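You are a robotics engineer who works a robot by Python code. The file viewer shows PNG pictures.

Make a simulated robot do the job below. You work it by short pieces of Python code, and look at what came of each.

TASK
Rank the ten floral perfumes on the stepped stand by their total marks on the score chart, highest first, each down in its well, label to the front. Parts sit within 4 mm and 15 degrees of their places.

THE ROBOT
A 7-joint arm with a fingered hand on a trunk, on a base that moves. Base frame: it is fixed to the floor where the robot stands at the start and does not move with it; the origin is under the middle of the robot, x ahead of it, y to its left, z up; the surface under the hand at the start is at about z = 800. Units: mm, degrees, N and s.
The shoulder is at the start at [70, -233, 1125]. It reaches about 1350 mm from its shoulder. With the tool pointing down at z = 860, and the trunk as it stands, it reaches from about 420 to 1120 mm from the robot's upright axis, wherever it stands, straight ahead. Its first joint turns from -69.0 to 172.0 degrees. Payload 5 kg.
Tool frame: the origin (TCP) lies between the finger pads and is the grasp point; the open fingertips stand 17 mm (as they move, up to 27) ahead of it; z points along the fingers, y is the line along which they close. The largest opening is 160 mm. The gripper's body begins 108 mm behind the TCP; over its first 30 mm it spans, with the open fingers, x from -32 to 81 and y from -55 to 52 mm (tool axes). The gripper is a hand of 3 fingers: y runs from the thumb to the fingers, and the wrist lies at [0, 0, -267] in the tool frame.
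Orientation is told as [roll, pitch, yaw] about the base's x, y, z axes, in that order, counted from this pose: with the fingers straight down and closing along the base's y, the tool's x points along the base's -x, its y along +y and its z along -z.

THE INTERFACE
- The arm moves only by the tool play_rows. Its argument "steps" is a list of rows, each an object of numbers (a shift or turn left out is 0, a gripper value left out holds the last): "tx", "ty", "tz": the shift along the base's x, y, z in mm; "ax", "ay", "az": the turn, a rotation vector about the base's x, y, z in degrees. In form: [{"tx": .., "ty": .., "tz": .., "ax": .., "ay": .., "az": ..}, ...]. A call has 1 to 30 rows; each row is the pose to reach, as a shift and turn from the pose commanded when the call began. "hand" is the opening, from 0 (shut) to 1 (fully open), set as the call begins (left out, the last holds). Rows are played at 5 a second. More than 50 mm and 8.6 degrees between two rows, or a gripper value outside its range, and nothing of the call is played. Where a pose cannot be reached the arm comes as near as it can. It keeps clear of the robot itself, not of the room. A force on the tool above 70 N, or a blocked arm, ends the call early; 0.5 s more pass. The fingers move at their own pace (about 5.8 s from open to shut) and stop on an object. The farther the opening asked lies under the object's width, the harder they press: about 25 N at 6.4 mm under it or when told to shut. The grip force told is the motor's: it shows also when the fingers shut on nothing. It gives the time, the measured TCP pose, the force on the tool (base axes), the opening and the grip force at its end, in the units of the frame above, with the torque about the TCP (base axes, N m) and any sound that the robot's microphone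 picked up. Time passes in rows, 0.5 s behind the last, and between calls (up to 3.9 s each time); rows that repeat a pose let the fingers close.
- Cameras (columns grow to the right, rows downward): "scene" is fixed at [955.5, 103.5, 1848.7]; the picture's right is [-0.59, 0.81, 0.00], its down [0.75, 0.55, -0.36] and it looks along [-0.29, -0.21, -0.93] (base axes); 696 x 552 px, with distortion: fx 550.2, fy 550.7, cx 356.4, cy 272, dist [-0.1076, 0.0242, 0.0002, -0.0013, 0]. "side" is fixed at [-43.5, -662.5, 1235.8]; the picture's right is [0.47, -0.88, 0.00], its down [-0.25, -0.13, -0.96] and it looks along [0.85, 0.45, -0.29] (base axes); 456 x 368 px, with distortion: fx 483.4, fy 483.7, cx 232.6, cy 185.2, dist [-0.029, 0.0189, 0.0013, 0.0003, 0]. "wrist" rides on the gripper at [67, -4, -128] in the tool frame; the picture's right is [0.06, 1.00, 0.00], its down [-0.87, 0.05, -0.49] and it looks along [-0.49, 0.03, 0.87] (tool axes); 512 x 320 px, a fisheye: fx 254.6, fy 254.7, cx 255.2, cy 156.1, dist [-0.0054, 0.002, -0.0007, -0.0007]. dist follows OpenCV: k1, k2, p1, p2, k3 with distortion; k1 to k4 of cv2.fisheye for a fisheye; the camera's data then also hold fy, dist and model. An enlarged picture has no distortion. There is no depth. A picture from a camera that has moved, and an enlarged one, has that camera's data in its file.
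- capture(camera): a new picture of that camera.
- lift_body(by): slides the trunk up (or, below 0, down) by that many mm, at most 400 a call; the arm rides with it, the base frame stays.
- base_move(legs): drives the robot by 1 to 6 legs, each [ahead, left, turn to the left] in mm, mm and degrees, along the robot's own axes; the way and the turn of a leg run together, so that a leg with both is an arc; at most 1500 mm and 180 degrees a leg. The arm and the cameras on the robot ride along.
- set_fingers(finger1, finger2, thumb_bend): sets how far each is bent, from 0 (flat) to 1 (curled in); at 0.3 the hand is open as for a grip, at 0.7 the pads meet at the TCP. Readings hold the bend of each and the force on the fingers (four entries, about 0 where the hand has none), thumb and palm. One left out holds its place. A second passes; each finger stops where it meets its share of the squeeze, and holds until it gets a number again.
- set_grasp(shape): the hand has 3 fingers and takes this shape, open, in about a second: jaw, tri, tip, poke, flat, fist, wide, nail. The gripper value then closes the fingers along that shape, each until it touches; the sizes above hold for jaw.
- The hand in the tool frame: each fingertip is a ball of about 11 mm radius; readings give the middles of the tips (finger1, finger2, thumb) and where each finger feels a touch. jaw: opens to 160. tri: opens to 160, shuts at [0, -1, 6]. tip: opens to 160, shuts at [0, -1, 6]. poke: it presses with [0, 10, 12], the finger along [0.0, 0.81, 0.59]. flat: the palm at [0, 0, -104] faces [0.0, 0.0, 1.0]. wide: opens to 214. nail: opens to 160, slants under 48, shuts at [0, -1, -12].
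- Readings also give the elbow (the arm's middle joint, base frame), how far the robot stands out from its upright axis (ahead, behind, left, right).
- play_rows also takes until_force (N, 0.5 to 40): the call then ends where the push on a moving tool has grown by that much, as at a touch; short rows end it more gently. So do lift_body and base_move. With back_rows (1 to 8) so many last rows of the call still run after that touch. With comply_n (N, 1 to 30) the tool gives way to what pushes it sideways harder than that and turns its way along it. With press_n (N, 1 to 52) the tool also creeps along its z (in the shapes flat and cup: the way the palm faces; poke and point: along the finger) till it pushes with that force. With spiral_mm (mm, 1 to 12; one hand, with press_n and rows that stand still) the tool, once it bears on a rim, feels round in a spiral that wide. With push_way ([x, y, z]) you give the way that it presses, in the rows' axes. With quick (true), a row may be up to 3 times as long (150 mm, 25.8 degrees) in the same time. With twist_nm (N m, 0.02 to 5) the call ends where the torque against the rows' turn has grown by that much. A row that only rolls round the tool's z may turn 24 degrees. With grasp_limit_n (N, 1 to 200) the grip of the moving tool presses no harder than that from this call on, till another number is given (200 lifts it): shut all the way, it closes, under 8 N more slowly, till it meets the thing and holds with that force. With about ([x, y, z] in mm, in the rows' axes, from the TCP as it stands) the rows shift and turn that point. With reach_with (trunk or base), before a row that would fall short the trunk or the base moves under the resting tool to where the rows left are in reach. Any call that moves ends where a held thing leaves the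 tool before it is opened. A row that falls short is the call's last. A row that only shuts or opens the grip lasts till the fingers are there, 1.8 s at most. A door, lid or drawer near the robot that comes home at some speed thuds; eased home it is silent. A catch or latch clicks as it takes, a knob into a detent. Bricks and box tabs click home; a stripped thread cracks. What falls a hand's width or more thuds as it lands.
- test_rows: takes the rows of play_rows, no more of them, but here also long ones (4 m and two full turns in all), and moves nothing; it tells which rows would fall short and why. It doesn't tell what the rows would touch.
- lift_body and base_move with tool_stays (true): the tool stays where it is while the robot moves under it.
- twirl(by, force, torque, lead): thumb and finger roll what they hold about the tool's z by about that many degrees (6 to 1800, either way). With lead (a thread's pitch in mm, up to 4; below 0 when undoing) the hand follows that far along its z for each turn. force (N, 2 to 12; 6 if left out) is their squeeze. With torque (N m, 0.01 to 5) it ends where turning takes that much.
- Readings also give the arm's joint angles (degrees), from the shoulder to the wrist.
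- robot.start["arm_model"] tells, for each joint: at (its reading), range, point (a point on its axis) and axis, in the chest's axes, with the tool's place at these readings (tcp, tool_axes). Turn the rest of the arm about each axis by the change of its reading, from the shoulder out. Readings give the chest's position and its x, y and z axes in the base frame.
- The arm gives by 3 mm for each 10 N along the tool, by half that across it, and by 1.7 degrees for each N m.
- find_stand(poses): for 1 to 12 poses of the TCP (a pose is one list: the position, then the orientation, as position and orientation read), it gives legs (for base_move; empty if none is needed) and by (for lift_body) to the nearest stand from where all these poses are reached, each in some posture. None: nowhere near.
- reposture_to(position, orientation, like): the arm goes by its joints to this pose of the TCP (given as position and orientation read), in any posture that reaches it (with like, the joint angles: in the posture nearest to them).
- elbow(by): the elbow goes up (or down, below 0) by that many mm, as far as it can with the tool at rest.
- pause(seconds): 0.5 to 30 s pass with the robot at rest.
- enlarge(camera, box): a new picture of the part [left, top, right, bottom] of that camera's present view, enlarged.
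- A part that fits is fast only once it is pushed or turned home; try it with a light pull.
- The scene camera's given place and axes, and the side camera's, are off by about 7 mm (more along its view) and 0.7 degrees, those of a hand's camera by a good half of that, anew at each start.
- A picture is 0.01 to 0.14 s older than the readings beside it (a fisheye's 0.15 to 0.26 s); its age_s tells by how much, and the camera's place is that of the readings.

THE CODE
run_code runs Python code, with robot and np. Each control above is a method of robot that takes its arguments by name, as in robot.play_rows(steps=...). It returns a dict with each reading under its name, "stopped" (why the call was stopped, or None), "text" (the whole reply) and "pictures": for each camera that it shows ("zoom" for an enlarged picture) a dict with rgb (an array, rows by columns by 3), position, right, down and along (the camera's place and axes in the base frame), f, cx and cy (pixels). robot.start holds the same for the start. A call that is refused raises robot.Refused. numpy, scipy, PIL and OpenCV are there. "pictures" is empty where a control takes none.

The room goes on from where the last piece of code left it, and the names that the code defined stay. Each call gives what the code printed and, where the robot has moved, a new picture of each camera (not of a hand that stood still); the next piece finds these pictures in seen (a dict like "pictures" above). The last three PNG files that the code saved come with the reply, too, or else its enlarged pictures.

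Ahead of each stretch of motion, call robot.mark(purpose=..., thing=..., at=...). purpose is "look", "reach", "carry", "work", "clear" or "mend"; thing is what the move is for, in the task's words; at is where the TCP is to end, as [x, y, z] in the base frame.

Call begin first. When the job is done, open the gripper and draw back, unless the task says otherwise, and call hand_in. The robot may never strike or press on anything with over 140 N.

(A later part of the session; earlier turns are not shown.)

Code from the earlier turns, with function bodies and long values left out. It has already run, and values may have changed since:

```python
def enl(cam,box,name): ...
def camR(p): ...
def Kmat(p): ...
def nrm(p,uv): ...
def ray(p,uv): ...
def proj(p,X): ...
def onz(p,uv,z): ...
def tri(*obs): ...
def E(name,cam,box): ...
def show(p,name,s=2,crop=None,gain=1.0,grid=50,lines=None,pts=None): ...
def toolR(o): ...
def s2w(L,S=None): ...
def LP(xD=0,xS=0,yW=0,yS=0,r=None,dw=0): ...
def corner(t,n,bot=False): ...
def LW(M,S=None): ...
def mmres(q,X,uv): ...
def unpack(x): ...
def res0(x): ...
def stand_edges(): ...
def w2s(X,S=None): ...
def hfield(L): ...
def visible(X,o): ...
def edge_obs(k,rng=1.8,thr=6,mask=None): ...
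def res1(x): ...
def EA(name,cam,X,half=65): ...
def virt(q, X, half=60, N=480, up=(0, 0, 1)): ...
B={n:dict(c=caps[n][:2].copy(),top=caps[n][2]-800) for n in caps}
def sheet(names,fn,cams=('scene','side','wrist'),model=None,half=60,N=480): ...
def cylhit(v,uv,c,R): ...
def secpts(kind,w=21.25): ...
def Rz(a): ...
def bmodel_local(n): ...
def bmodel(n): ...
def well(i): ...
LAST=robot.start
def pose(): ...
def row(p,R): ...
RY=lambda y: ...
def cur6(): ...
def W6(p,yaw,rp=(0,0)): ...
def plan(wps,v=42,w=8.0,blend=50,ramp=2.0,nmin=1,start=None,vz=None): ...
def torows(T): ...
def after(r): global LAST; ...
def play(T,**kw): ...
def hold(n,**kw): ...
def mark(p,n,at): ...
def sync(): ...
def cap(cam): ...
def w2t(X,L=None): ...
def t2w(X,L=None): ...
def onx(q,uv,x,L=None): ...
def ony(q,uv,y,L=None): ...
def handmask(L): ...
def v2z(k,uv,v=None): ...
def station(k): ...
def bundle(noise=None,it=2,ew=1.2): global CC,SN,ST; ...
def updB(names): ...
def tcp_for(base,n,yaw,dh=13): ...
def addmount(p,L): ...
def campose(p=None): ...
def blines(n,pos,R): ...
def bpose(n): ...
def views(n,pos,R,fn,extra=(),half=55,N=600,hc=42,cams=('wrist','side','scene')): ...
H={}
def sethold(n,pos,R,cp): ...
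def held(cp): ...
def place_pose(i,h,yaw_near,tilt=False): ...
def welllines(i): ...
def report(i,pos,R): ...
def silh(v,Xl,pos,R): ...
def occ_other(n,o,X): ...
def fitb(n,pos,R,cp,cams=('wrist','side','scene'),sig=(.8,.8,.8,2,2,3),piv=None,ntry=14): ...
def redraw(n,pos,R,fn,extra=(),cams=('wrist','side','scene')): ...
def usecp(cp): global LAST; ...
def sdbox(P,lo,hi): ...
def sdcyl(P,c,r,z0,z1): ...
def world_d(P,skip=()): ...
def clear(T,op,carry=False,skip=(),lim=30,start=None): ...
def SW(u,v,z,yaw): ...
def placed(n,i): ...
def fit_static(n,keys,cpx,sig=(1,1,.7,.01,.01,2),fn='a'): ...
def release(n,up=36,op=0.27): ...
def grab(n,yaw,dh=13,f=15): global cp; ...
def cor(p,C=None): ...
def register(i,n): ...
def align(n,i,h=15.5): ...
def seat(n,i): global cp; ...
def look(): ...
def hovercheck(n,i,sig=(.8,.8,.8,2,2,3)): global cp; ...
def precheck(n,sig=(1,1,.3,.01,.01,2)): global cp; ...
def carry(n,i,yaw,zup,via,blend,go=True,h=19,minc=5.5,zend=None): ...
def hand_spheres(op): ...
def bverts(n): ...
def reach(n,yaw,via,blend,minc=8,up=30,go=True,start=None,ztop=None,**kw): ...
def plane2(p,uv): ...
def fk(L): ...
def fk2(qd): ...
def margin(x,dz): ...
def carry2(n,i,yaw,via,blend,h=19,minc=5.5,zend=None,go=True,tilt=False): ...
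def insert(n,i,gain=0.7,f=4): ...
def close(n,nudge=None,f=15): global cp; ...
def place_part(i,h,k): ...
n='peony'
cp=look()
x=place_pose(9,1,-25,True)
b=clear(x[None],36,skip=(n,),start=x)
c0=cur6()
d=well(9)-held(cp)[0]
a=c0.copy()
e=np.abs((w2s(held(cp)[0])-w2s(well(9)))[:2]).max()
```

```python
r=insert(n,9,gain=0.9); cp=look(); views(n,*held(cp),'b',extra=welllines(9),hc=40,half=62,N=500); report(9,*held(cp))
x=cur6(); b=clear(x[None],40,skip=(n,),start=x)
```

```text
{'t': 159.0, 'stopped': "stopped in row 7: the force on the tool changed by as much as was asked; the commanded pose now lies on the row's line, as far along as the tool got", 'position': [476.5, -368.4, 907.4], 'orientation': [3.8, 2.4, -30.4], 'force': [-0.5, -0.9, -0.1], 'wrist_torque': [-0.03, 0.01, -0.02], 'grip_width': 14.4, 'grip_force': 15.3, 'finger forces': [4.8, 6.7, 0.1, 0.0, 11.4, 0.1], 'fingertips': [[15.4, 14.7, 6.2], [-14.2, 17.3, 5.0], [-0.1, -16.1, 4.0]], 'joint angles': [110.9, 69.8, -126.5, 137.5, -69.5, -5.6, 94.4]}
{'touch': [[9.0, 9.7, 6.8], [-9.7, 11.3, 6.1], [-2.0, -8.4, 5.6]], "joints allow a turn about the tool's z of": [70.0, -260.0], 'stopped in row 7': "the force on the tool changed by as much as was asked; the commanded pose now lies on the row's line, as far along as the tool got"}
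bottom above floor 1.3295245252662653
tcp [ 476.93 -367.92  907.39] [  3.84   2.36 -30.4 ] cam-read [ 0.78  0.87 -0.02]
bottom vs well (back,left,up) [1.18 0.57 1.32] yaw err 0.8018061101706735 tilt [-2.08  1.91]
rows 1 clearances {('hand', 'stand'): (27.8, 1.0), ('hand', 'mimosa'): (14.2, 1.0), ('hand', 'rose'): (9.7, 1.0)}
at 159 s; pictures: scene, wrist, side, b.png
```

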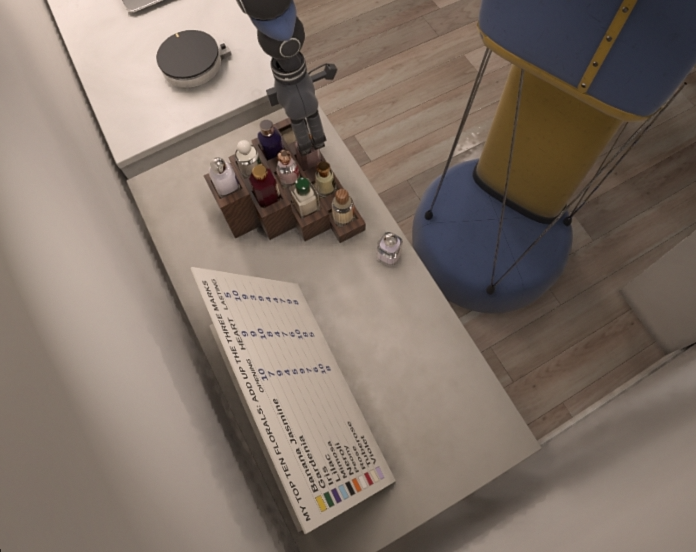

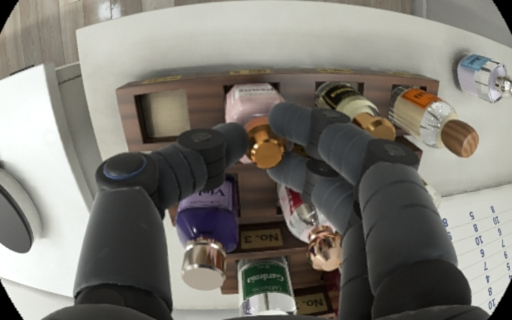

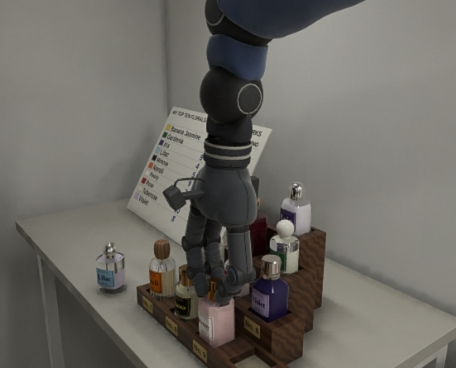

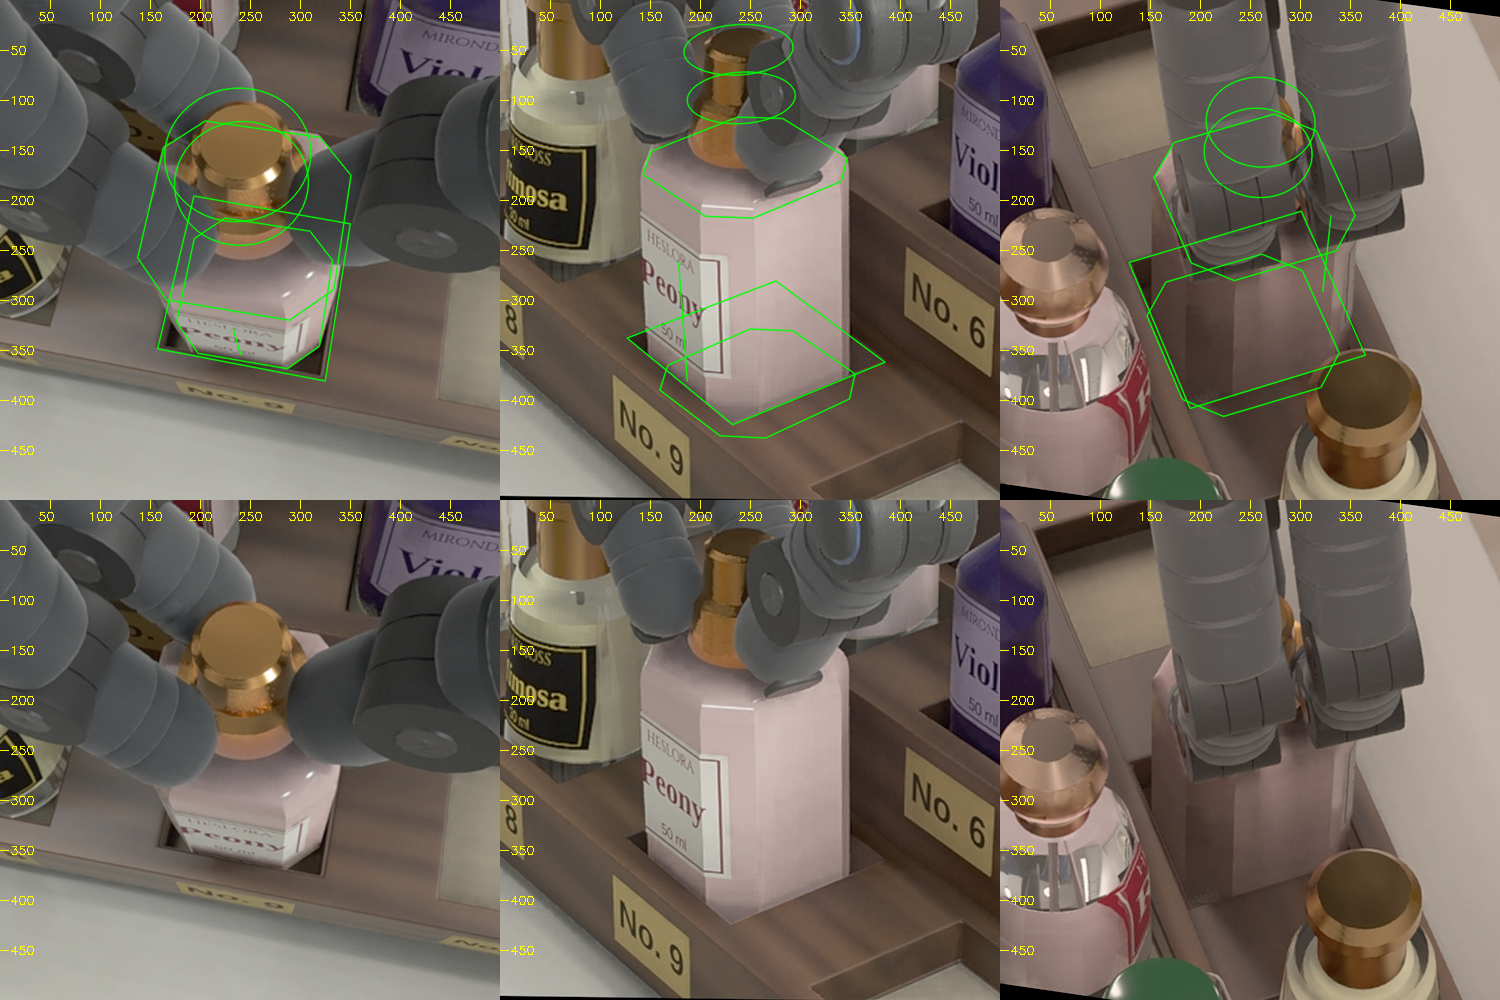

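```python
placed('peony',9); release('peony',up=40,op=0.25)
pp,ll=reach('lilac',8,[SW(15,-20,985,-27)],[25,35],up=0,minc=5,ztop=975)
```

```text
{'t': 161.5, 'stopped': None, 'position': [476.3, -366.7, 948.4], 'orientation': [4.0, 2.4, -30.4], 'force': [0.1, -0.4, 0.0], 'wrist_torque': [0.02, 0.07, 0.01], 'grip_width': 41.4, 'grip_force': 0.0, 'finger forces': [0.1, 0.0, 0.1, 0.0, 0.1, 0.0], 'fingertips': [[15.1, 30.1, 6.3], [-15.3, 30.0, 6.6], [-0.3, -31.2, 3.6]], 'joint angles': [114.3, 70.8, -123.6, 139.1, -73.3, -1.2, 96.0]}
{"joints allow a turn about the tool's z of": [70.0, -260.0]}
rows 12 clearances {('hand', 'lilac'): (4.9, 12.0), ('hand', 'peony'): (19.3, 0.0), ('hand', 'rose'): (20.9, 0.0)}
Traceback (most recent call last):
  File "code70", line 3, in <module>
    pp,ll=reach('lilac',8,[SW(15,-20,985,-27)],[25,35],up=0,minc=5,ztop=975)
          ~~~~~^^^^^^^^^^^^^^^^^^^^^^^^^^^^^^^^^^^^^^^^^^^^^^^^^^^^^^^^^^^^^
  File "code35", line 6, in reach
    assert min(v[0] for v in b.values())>minc
           ^^^^^^^^^^^^^^^^^^^^^^^^^^^^^^^^^^
AssertionError
at 162 s; pictures: scene, wrist, side
```

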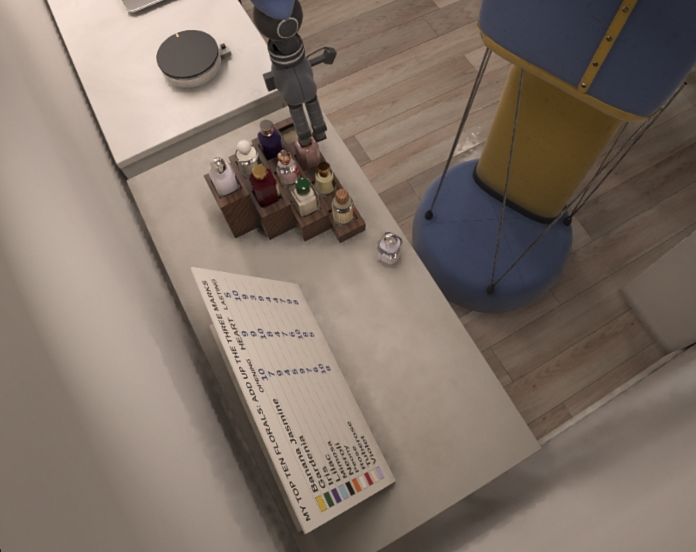

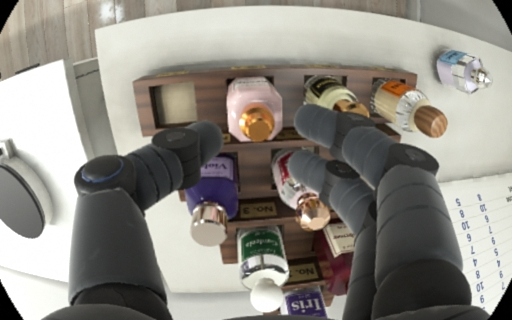

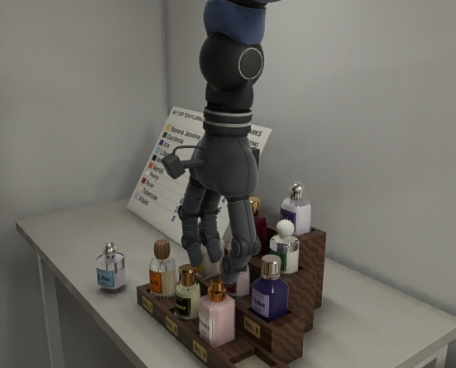

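```python
pp,ll=reach('lilac',8,[SW(15,-20,985,-27)],[25,35],up=0.5,minc=4,ztop=975)
```

```text
rows 12 clearances {('hand', 'lilac'): (5.4, 12.0), ('hand', 'peony'): (19.3, 0.0), ('hand', 'rose'): (20.9, 0.0)}
{'t': 164.4, 'stopped': None, 'position': [552.5, -107.0, 880.4], 'orientation': [-0.2, -0.1, 7.7], 'force': [-0.5, -0.2, -0.1], 'wrist_torque': [0.02, 0.01, 0.03], 'grip_width': 45.1, 'grip_force': 0.0, 'finger forces': [0.0, 0.1, 0.1, 0.0, 0.1, 0.1], 'fingertips': [[14.7, 31.7, 6.5], [-14.8, 31.9, 6.3], [-0.4, -34.2, 3.9]], 'joint angles': [102.1, 30.3, -119.1, 128.4, -65.9, -5.8, 86.5]}
{"joints allow a turn about the tool's z of": [80.0, -260.0]}
tcp [ 552.28 -107.27  880.53] [-0.2  -0.09  7.7 ] cam-read [-0.39 -0.49  0.23]
fit change [-0.61 -1.63 -0.05  0.    0.   -1.67] score 0.58 [54]
lilac [ 553.3  -105.28  799.75] 186.33182505322648 cap in tool [-1.27  1.86  4.77]
at 164 s; pictures: scene, wrist, side, a.png
```

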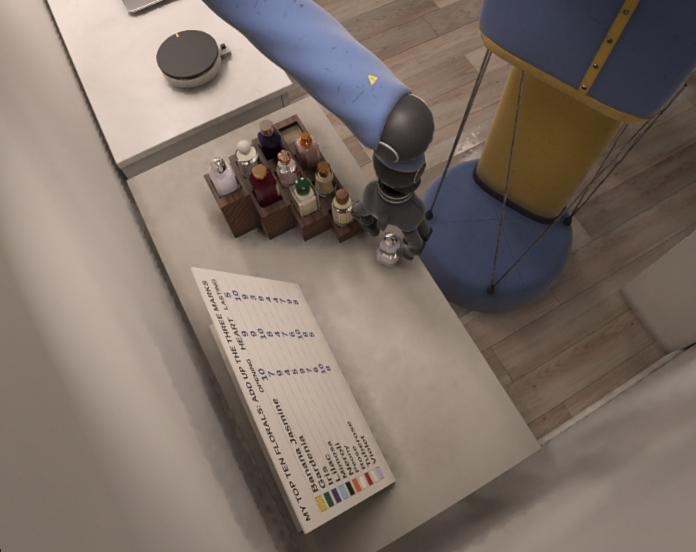

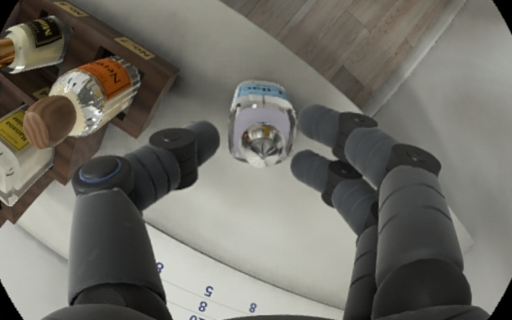

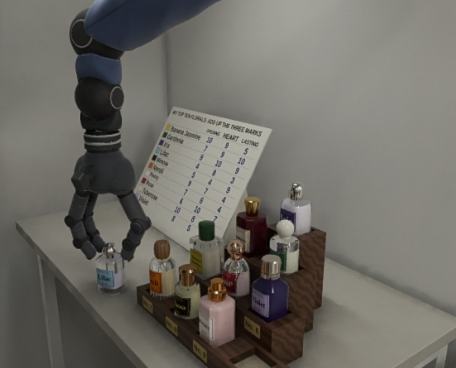

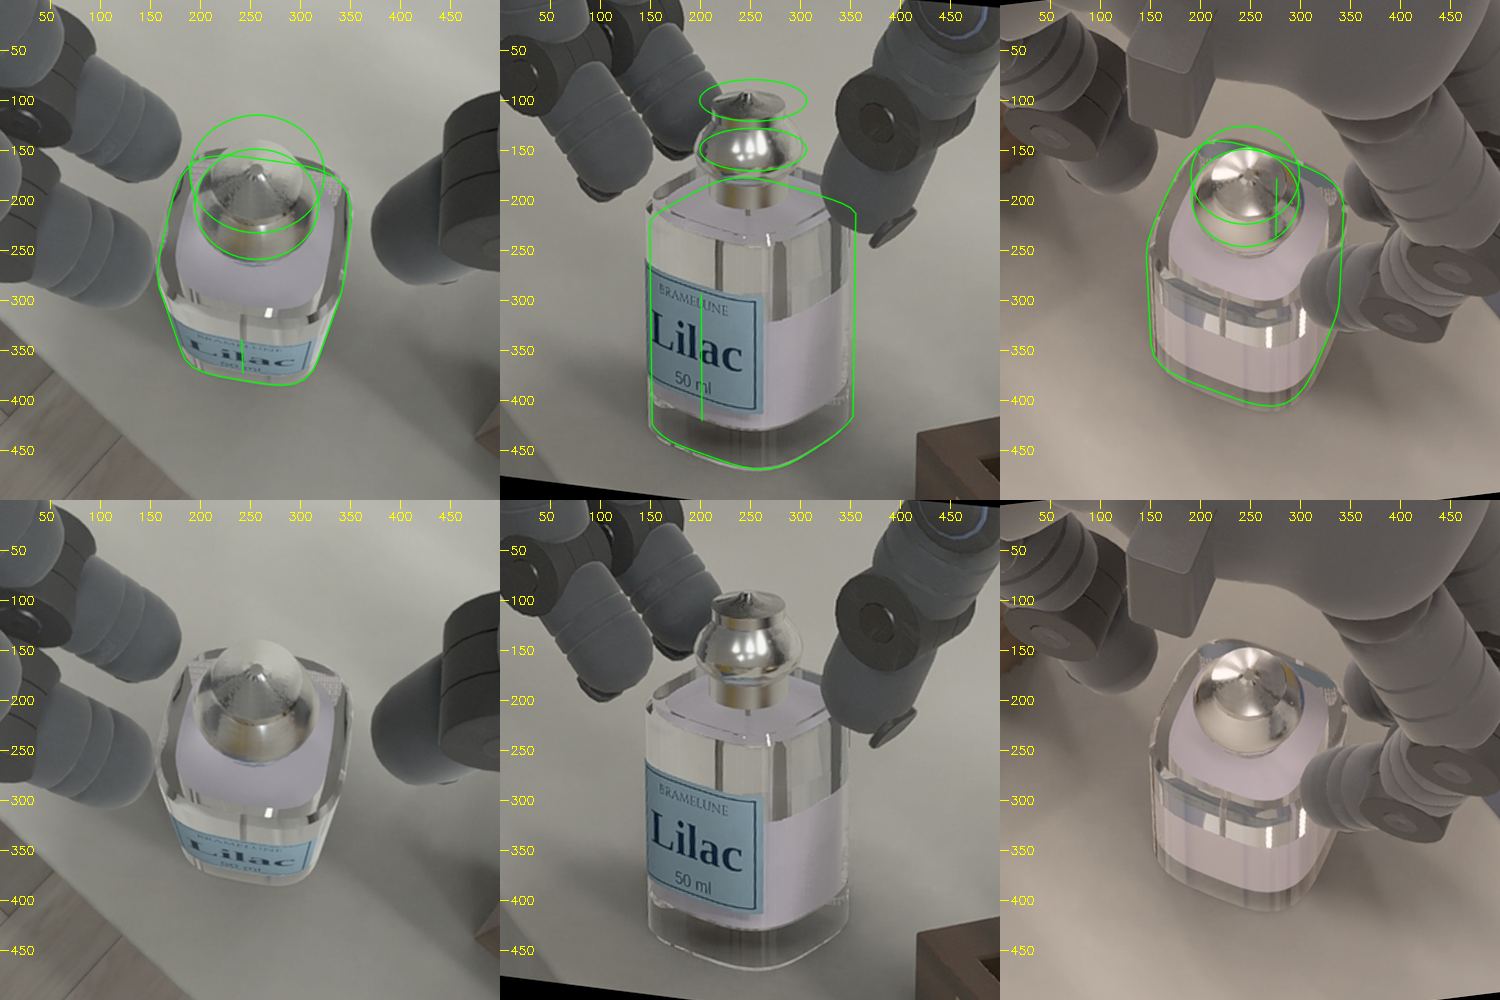

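```python
n='lilac'; B[n].update(c=pp[:2],lab=187)
close(n)
T=carry(n,10,-25,1030,[SW(15,0,1030,-20)],[50,50,35],go=False,zend=1025)
x=place_pose(10,1,-25)
for op in (15,34): clear(x[None],op,skip=(n,),start=x)
```

```text
{'t': 166.6, 'stopped': None, 'position': [552.1, -108.1, 883.5], 'orientation': [0.0, -0.2, 7.6], 'force': [0.6, 0.5, 4.1], 'wrist_torque': [0.13, -0.04, 0.0], 'grip_width': 20.6, 'grip_force': 15.0, 'finger forces': [2.7, 9.6, 0.0, 0.0, 14.1, 0.0], 'fingertips': [[14.9, 17.0, 3.4], [-14.9, 25.0, 7.0], [0.2, -17.8, 3.6]], 'joint angles': [102.2, 30.6, -119.0, 128.5, -65.7, -5.8, 86.4]}
{'mean force': [0.13, 0.27, 1.31], 'touch': [[8.7, 12.1, 4.1], [-9.6, 23.0, 19.1], [-1.2, -11.4, 6.1]], "joints allow a turn about the tool's z of": [80.0, -260.0]}
tcp [ 552.42 -107.98  882.49] [ 0.04 -0.12  7.61] cam-read [ 0.57  0.23 -1.84]
in hand [-1.07  2.49 82.69] label 0.6114773035985319 axis [-0.002, 0.001, -1.0]
rows 17 clearances {('hand', 'violet'): (14.8, 16.75), ('hand', 'peony'): (24.5, 17.0), ('bottle', 'stand'): (6.6, 17.0), ('bottle', 'violet'): (20.5, 13.75), ('bottle', 'peony'): (28.1, 12.5), ('bottle', 'neroli'): (27.1, 8.0)}
every row is in reach
rows 1 clearances {('hand', 'stand'): (22.7, 1.0), ('hand', 'violet'): (14.0, 1.0), ('hand', 'peony'): (17.9, 1.0)}
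rows 1 clearances {('hand', 'stand'): (22.7, 0.0), ('hand', 'violet'): (14.1, 1.0), ('hand', 'peony'): (11.3, 0.0)}
at 167 s; pictures: scene, wrist, side, b.png
```

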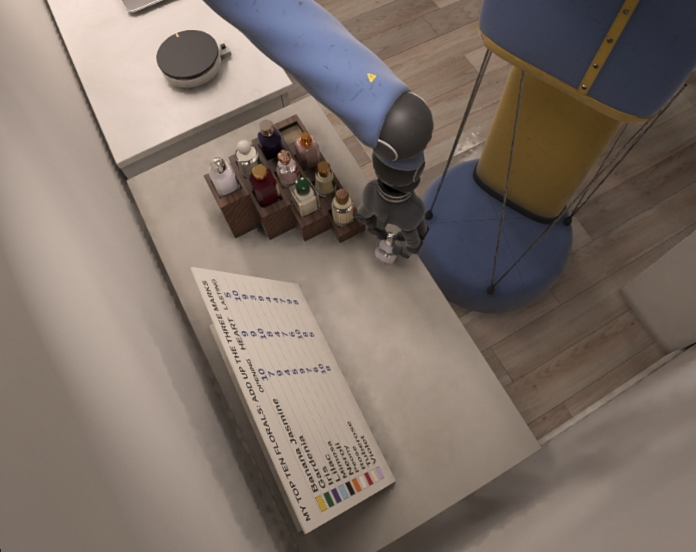

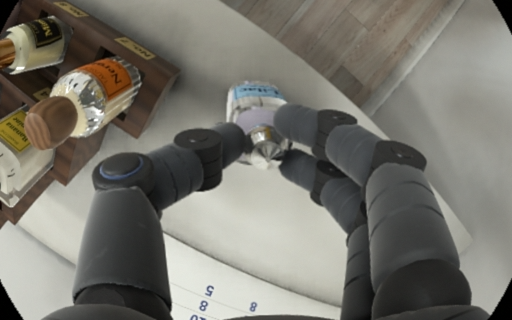

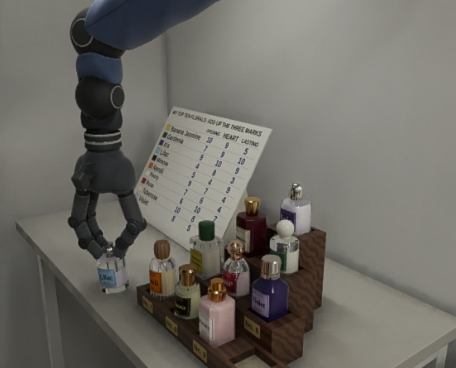

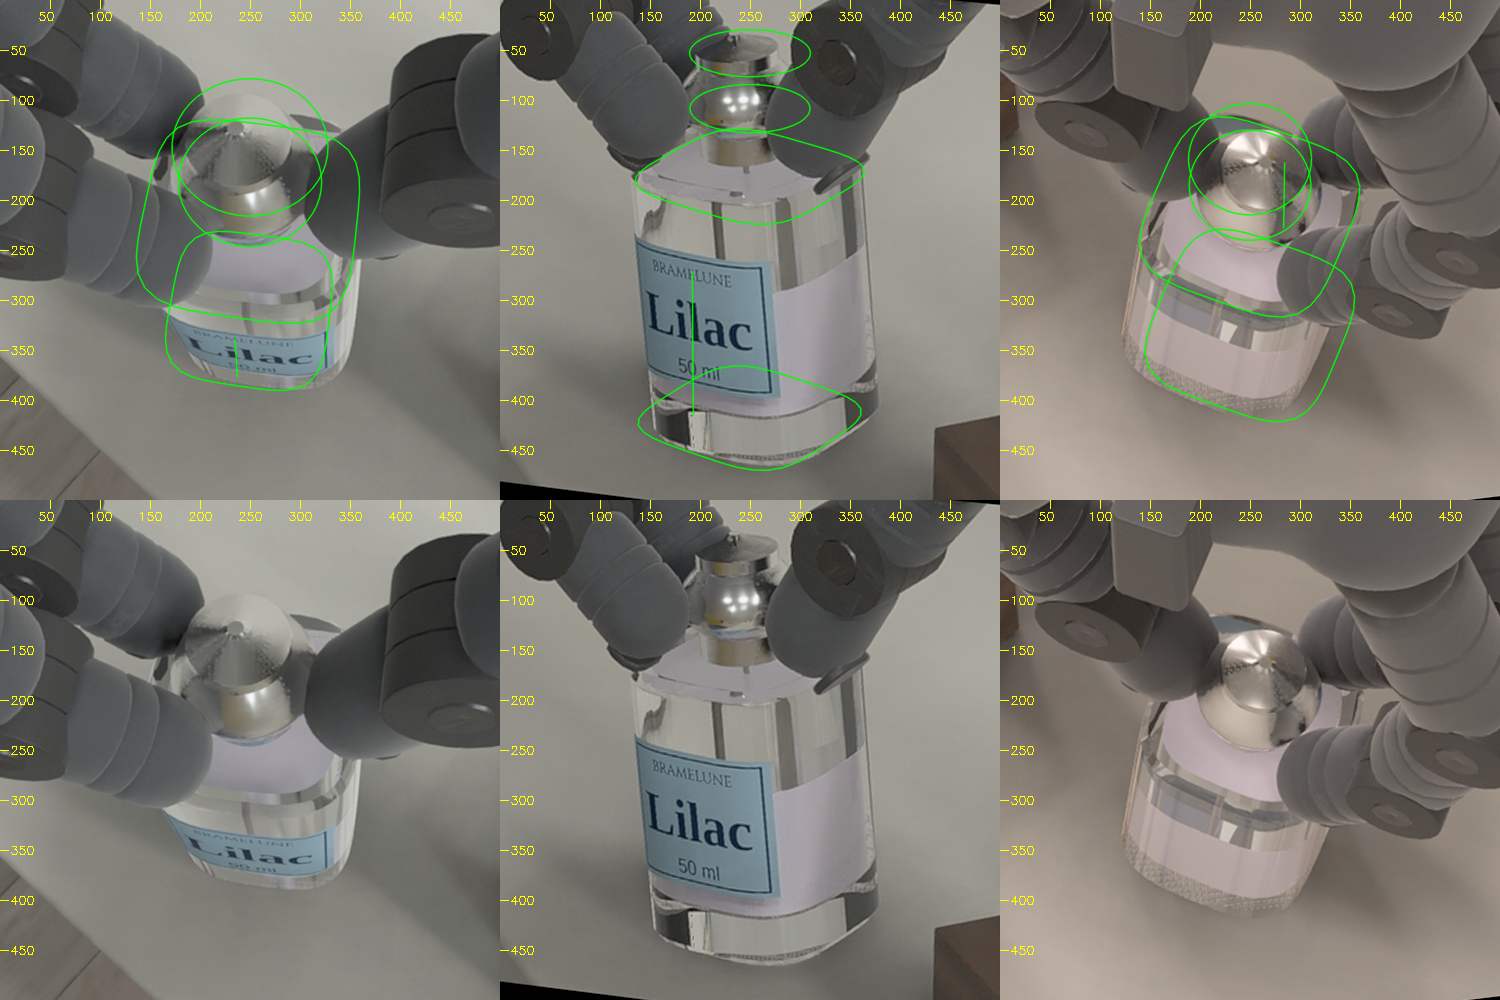

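```python
c0=cur6(); e=c0.copy(); e[:3]=t2w([0,-2.5,0]); e[2]+=3.3
mark('mend',n,e)
play(np.array([c0,e]),hand=0.24)
B[n]['c']=t2w([-1,-1.5,0],cp)[:2]
pp,ll=precheck(n,sig=(2,2,.3,.01,.01,4))
```

```text
{'t': 169.2, 'stopped': None, 'position': [555.4, -108.8, 885.1], 'orientation': [0.1, -0.1, 7.6], 'force': [-0.4, -0.5, -0.1], 'wrist_torque': [-0.03, 0.02, -0.01], 'grip_width': 37.9, 'grip_force': 0.1, 'finger forces': [0.0, 0.0, 0.1, 0.0, 0.1, 0.0], 'fingertips': [[14.6, 29.3, 6.1], [-15.0, 29.6, 7.4], [0.7, -31.5, 4.9]], 'joint angles': [102.4, 30.8, -118.9, 128.5, -65.8, -5.4, 86.1]}
{"joints allow a turn about the tool's z of": [80.0, -260.0]}
tcp [ 555.2  -108.36  885.31] [ 0.1  -0.09  7.63] cam-read [-0.37  0.81  0.39]
fit change [ 2.3  -0.72 -0.03 -0.   -0.    0.29] score 0.65 [55]
lilac [ 555.9  -110.05  799.77] 187.2873826079179 cap in tool [-0.46 -1.79  9.54]
at 169 s; pictures: scene, wrist, side, a.png
```

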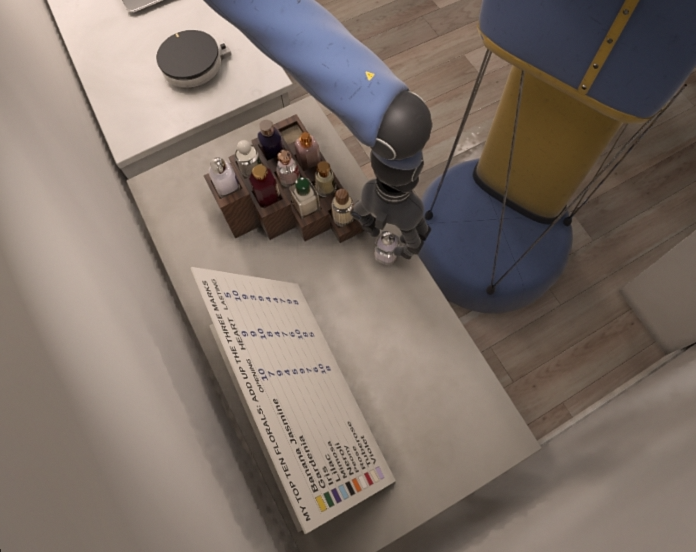

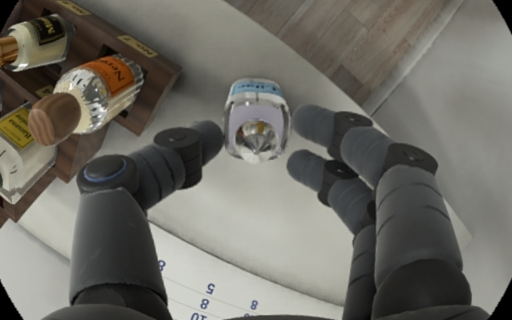

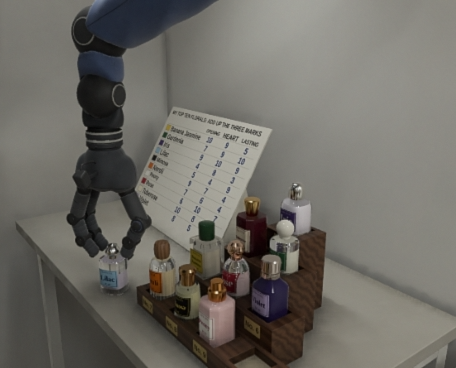

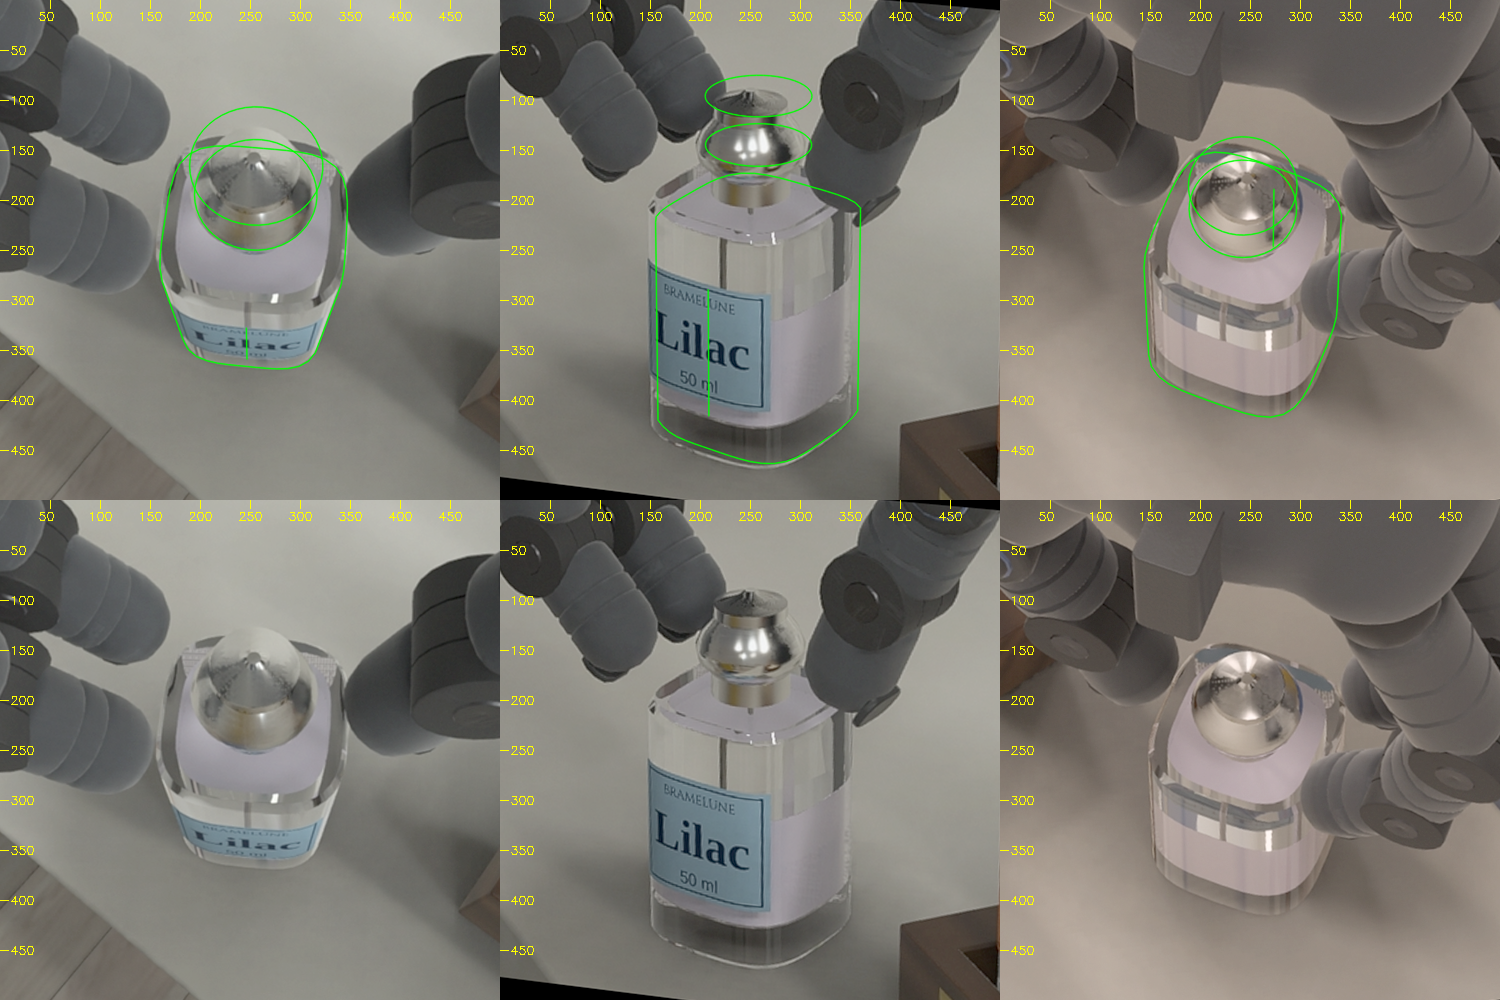

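```python
X=np.r_[pp[:2],799.8+74]; p=EA('lil_cap','side',X,48); v=virt(cor(p),X,44,1000)
r_=v['right']; show(v,'a',1,gain=1.5,lines=[proj(v,[np.r_[pp[:2],799.8+h]-r_*42,np.r_[pp[:2],799.8+h]+r_*42]) for h in (60,65,70,75,80,85)],pts=proj(v,t2w(LAST['fingertips'],cp)))
```

```text
at 169 s; pictures: a.png
```

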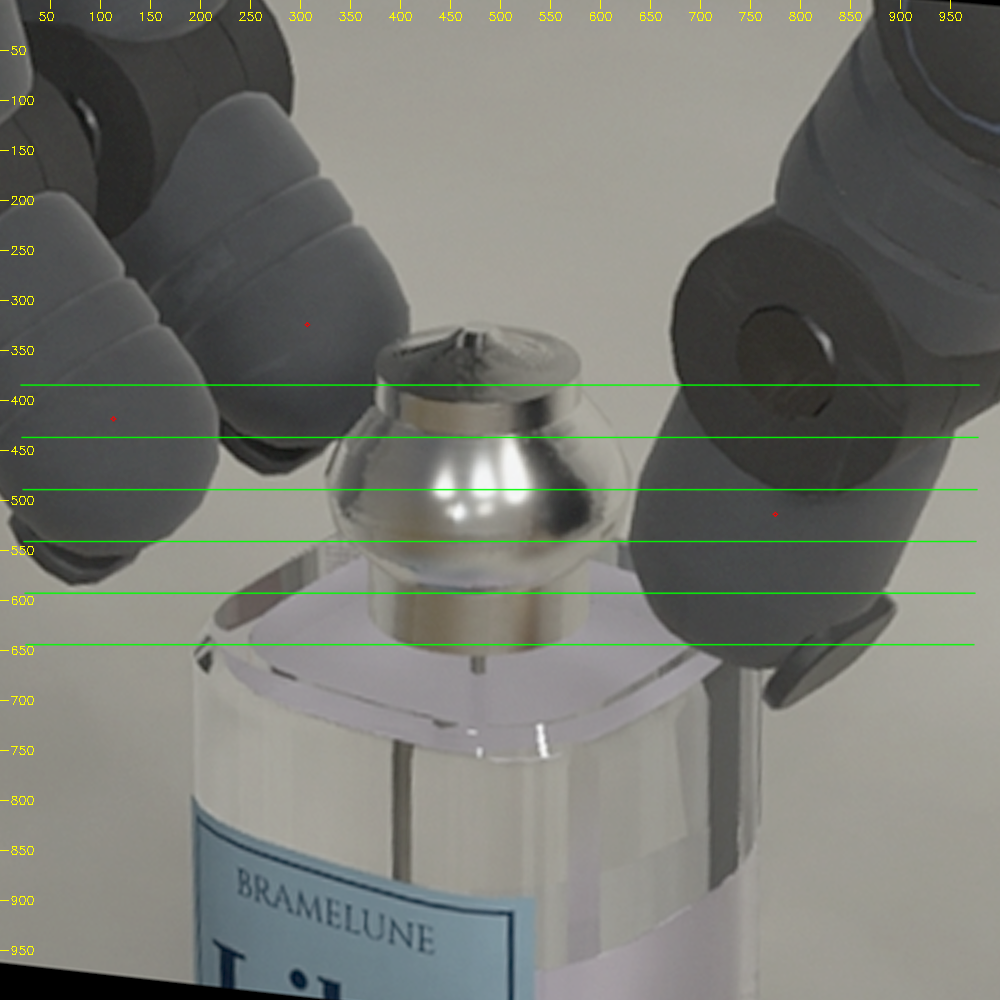

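```python
B[n].update(c=pp[:2],lab=ll)
c0=cur6(); e=c0.copy(); e[:3]=t2w([0,-3.5,1.7]); mark('mend',n,e)
play(np.array([e])); cp=look()
if 882.0<cp['position'][2]<884.3:
    close(n)
```

```text
{'t': 169.7, 'stopped': None, 'position': [553.9, -111.9, 883.4], 'orientation': [0.1, -0.1, 7.6], 'force': [0.2, -0.1, 0.6], 'wrist_torque': [0.0, 0.0, -0.02], 'grip_width': 37.8, 'grip_force': 0.1, 'finger forces': [0.0, 0.0, 0.1, 0.1, 0.1, 0.0], 'fingertips': [[14.6, 29.3, 6.1], [-15.0, 29.6, 7.4], [0.7, -31.5, 4.9]], 'joint angles': [102.3, 31.3, -119.0, 128.5, -65.8, -5.6, 85.7]}
{"joints allow a turn about the tool's z of": [90.0, -260.0]}
tcp [ 554.41 -111.94  883.12] [ 0.17 -0.13  7.64] cam-read [ 0.93 -0.08 -0.51]
{'t': 171.5, 'stopped': None, 'position': [554.0, -111.8, 883.3], 'orientation': [0.1, -0.1, 7.6], 'force': [0.5, -0.8, -0.3], 'wrist_torque': [-0.02, -0.02, 0.02], 'grip_width': 14.7, 'grip_force': 10.4, 'finger forces': [4.2, 5.1, 0.0, 0.1, 9.8, 0.0], 'fingertips': [[15.3, 18.4, 5.6], [-14.7, 17.5, 7.0], [-0.1, -19.9, 4.7]], 'joint angles': [102.3, 31.2, -119.0, 128.5, -65.8, -5.7, 85.7]}
{'mean force': [0.09, 0.08, 0.12], 'touch': [[8.8, 11.6, 5.5], [-9.2, 12.1, 6.7], [0.1, -11.2, 5.7]], "joints allow a turn about the tool's z of": [90.0, -260.0]}
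tcp [ 554.52 -111.88  882.97] [ 0.13 -0.13  7.63] cam-read [ 0.95 -0.14 -0.59]
in hand [-1.42  1.44 83.18] label 0.3417184327411294 axis [-0.002, 0.002, -1.0]
at 172 s; pictures: scene, wrist, side, b.png
```

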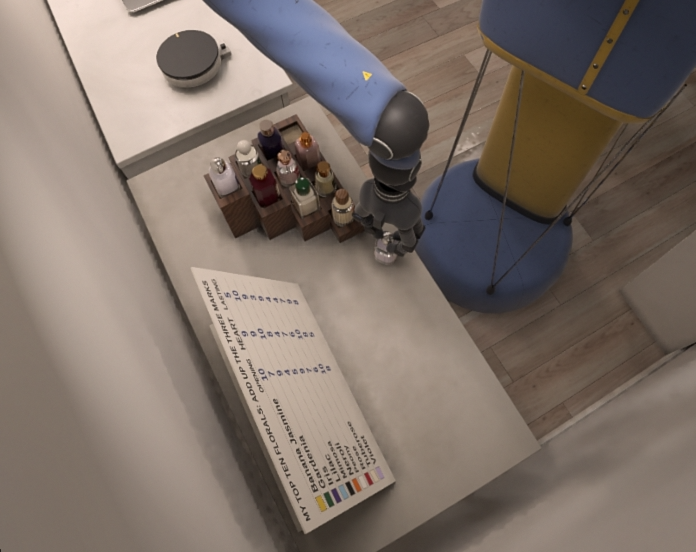

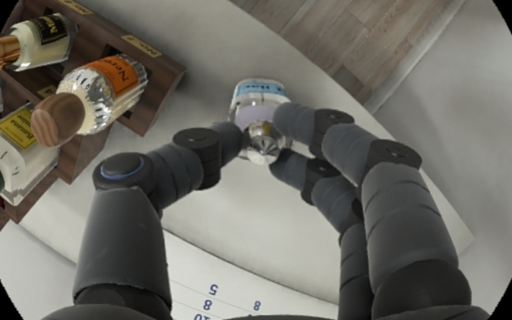

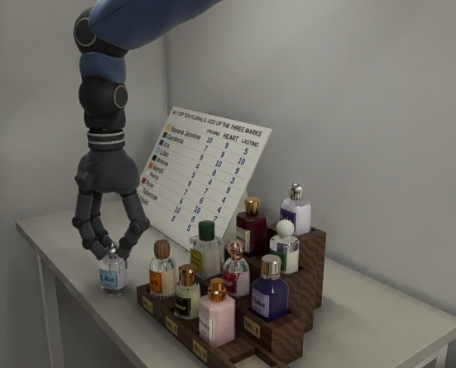

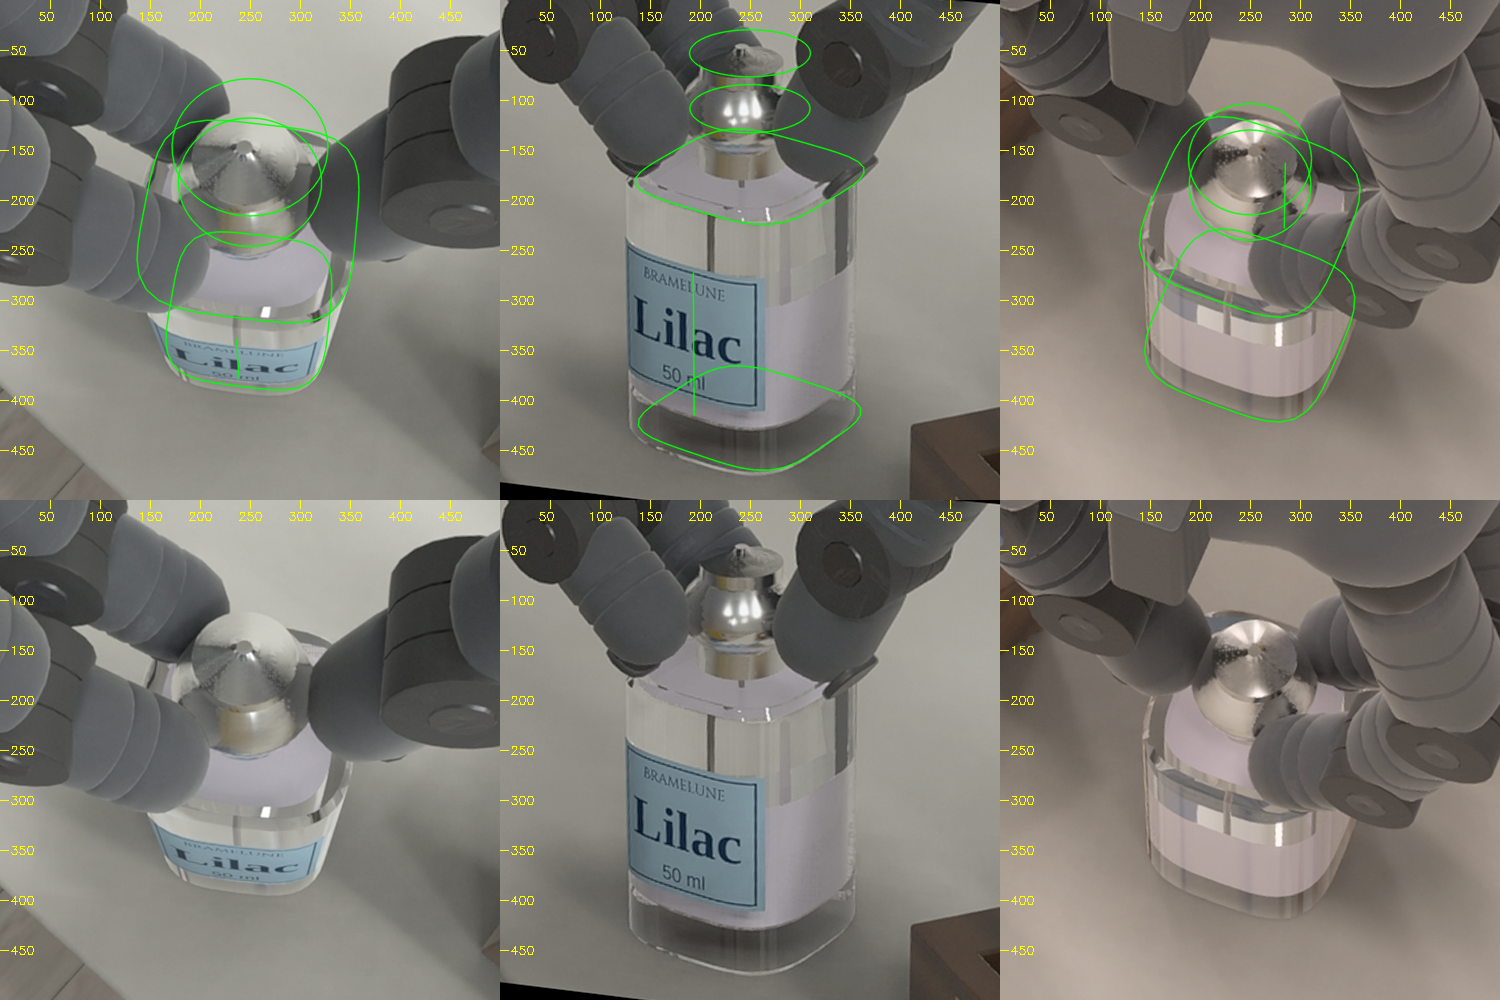

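```python
H['p']=np.array([0.2,1.5,83.4])
carry(n,10,-25,1032,[SW(15,0,1032,-20)],[50,50,35],zend=1027,h=21)
```

```text
rows 16 clearances {('hand', 'violet'): (13.5, 16.0), ('hand', 'peony'): (25.2, 16.0), ('bottle', 'stand'): (8.6, 16.0), ('bottle', 'violet'): (20.5, 14.75), ('bottle', 'peony'): (29.9, 11.5), ('bottle', 'neroli'): (28.3, 7.25)}
every row is in reach
{'t': 175.1, 'stopped': None, 'position': [444.9, -442.1, 922.9], 'orientation': [-0.2, 0.3, -24.3], 'force': [0.4, 0.6, -2.4], 'wrist_torque': [-0.02, -0.02, 0.0], 'grip_width': 15.3, 'grip_force': 14.8, 'finger forces': [6.1, 7.3, 0.0, 0.0, 13.5, 0.1], 'fingertips': [[14.7, 17.6, 5.7], [-14.7, 19.0, 6.0], [-0.1, -19.9, 4.7]], 'joint angles': [120.9, 77.3, -133.5, 138.8, -76.8, -5.6, 82.6]}
{'touch': [[8.3, 11.6, 6.1], [-10.1, 12.4, 5.7], [-0.4, -10.9, 6.0]], "joints allow a turn about the tool's z of": [90.0, -250.0]}
tcp [ 444.77 -441.5   922.88] [ -0.2    0.35 -24.3 ] cam-read [-0.23  1.09 -0.04]
register 56 [-0.32 -0.28 -0.21 -0.07  0.07  0.11]
fit change [ 0.59  0.16 -0.95  0.99 -0.81 -0.21] score 0.68 [56, 136, 72]
in hand [-0.72  3.54 84.33] label 0.5445564325877199 axis [0.004, -0.019, -1.0]
bottom vs well (back,left,up) [ 0.16  0.62 20.3 ] yaw err 0.2946450717025755 tilt [ 0.25 -0.79]
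at 175 s; pictures: scene, wrist, side, a.png
```

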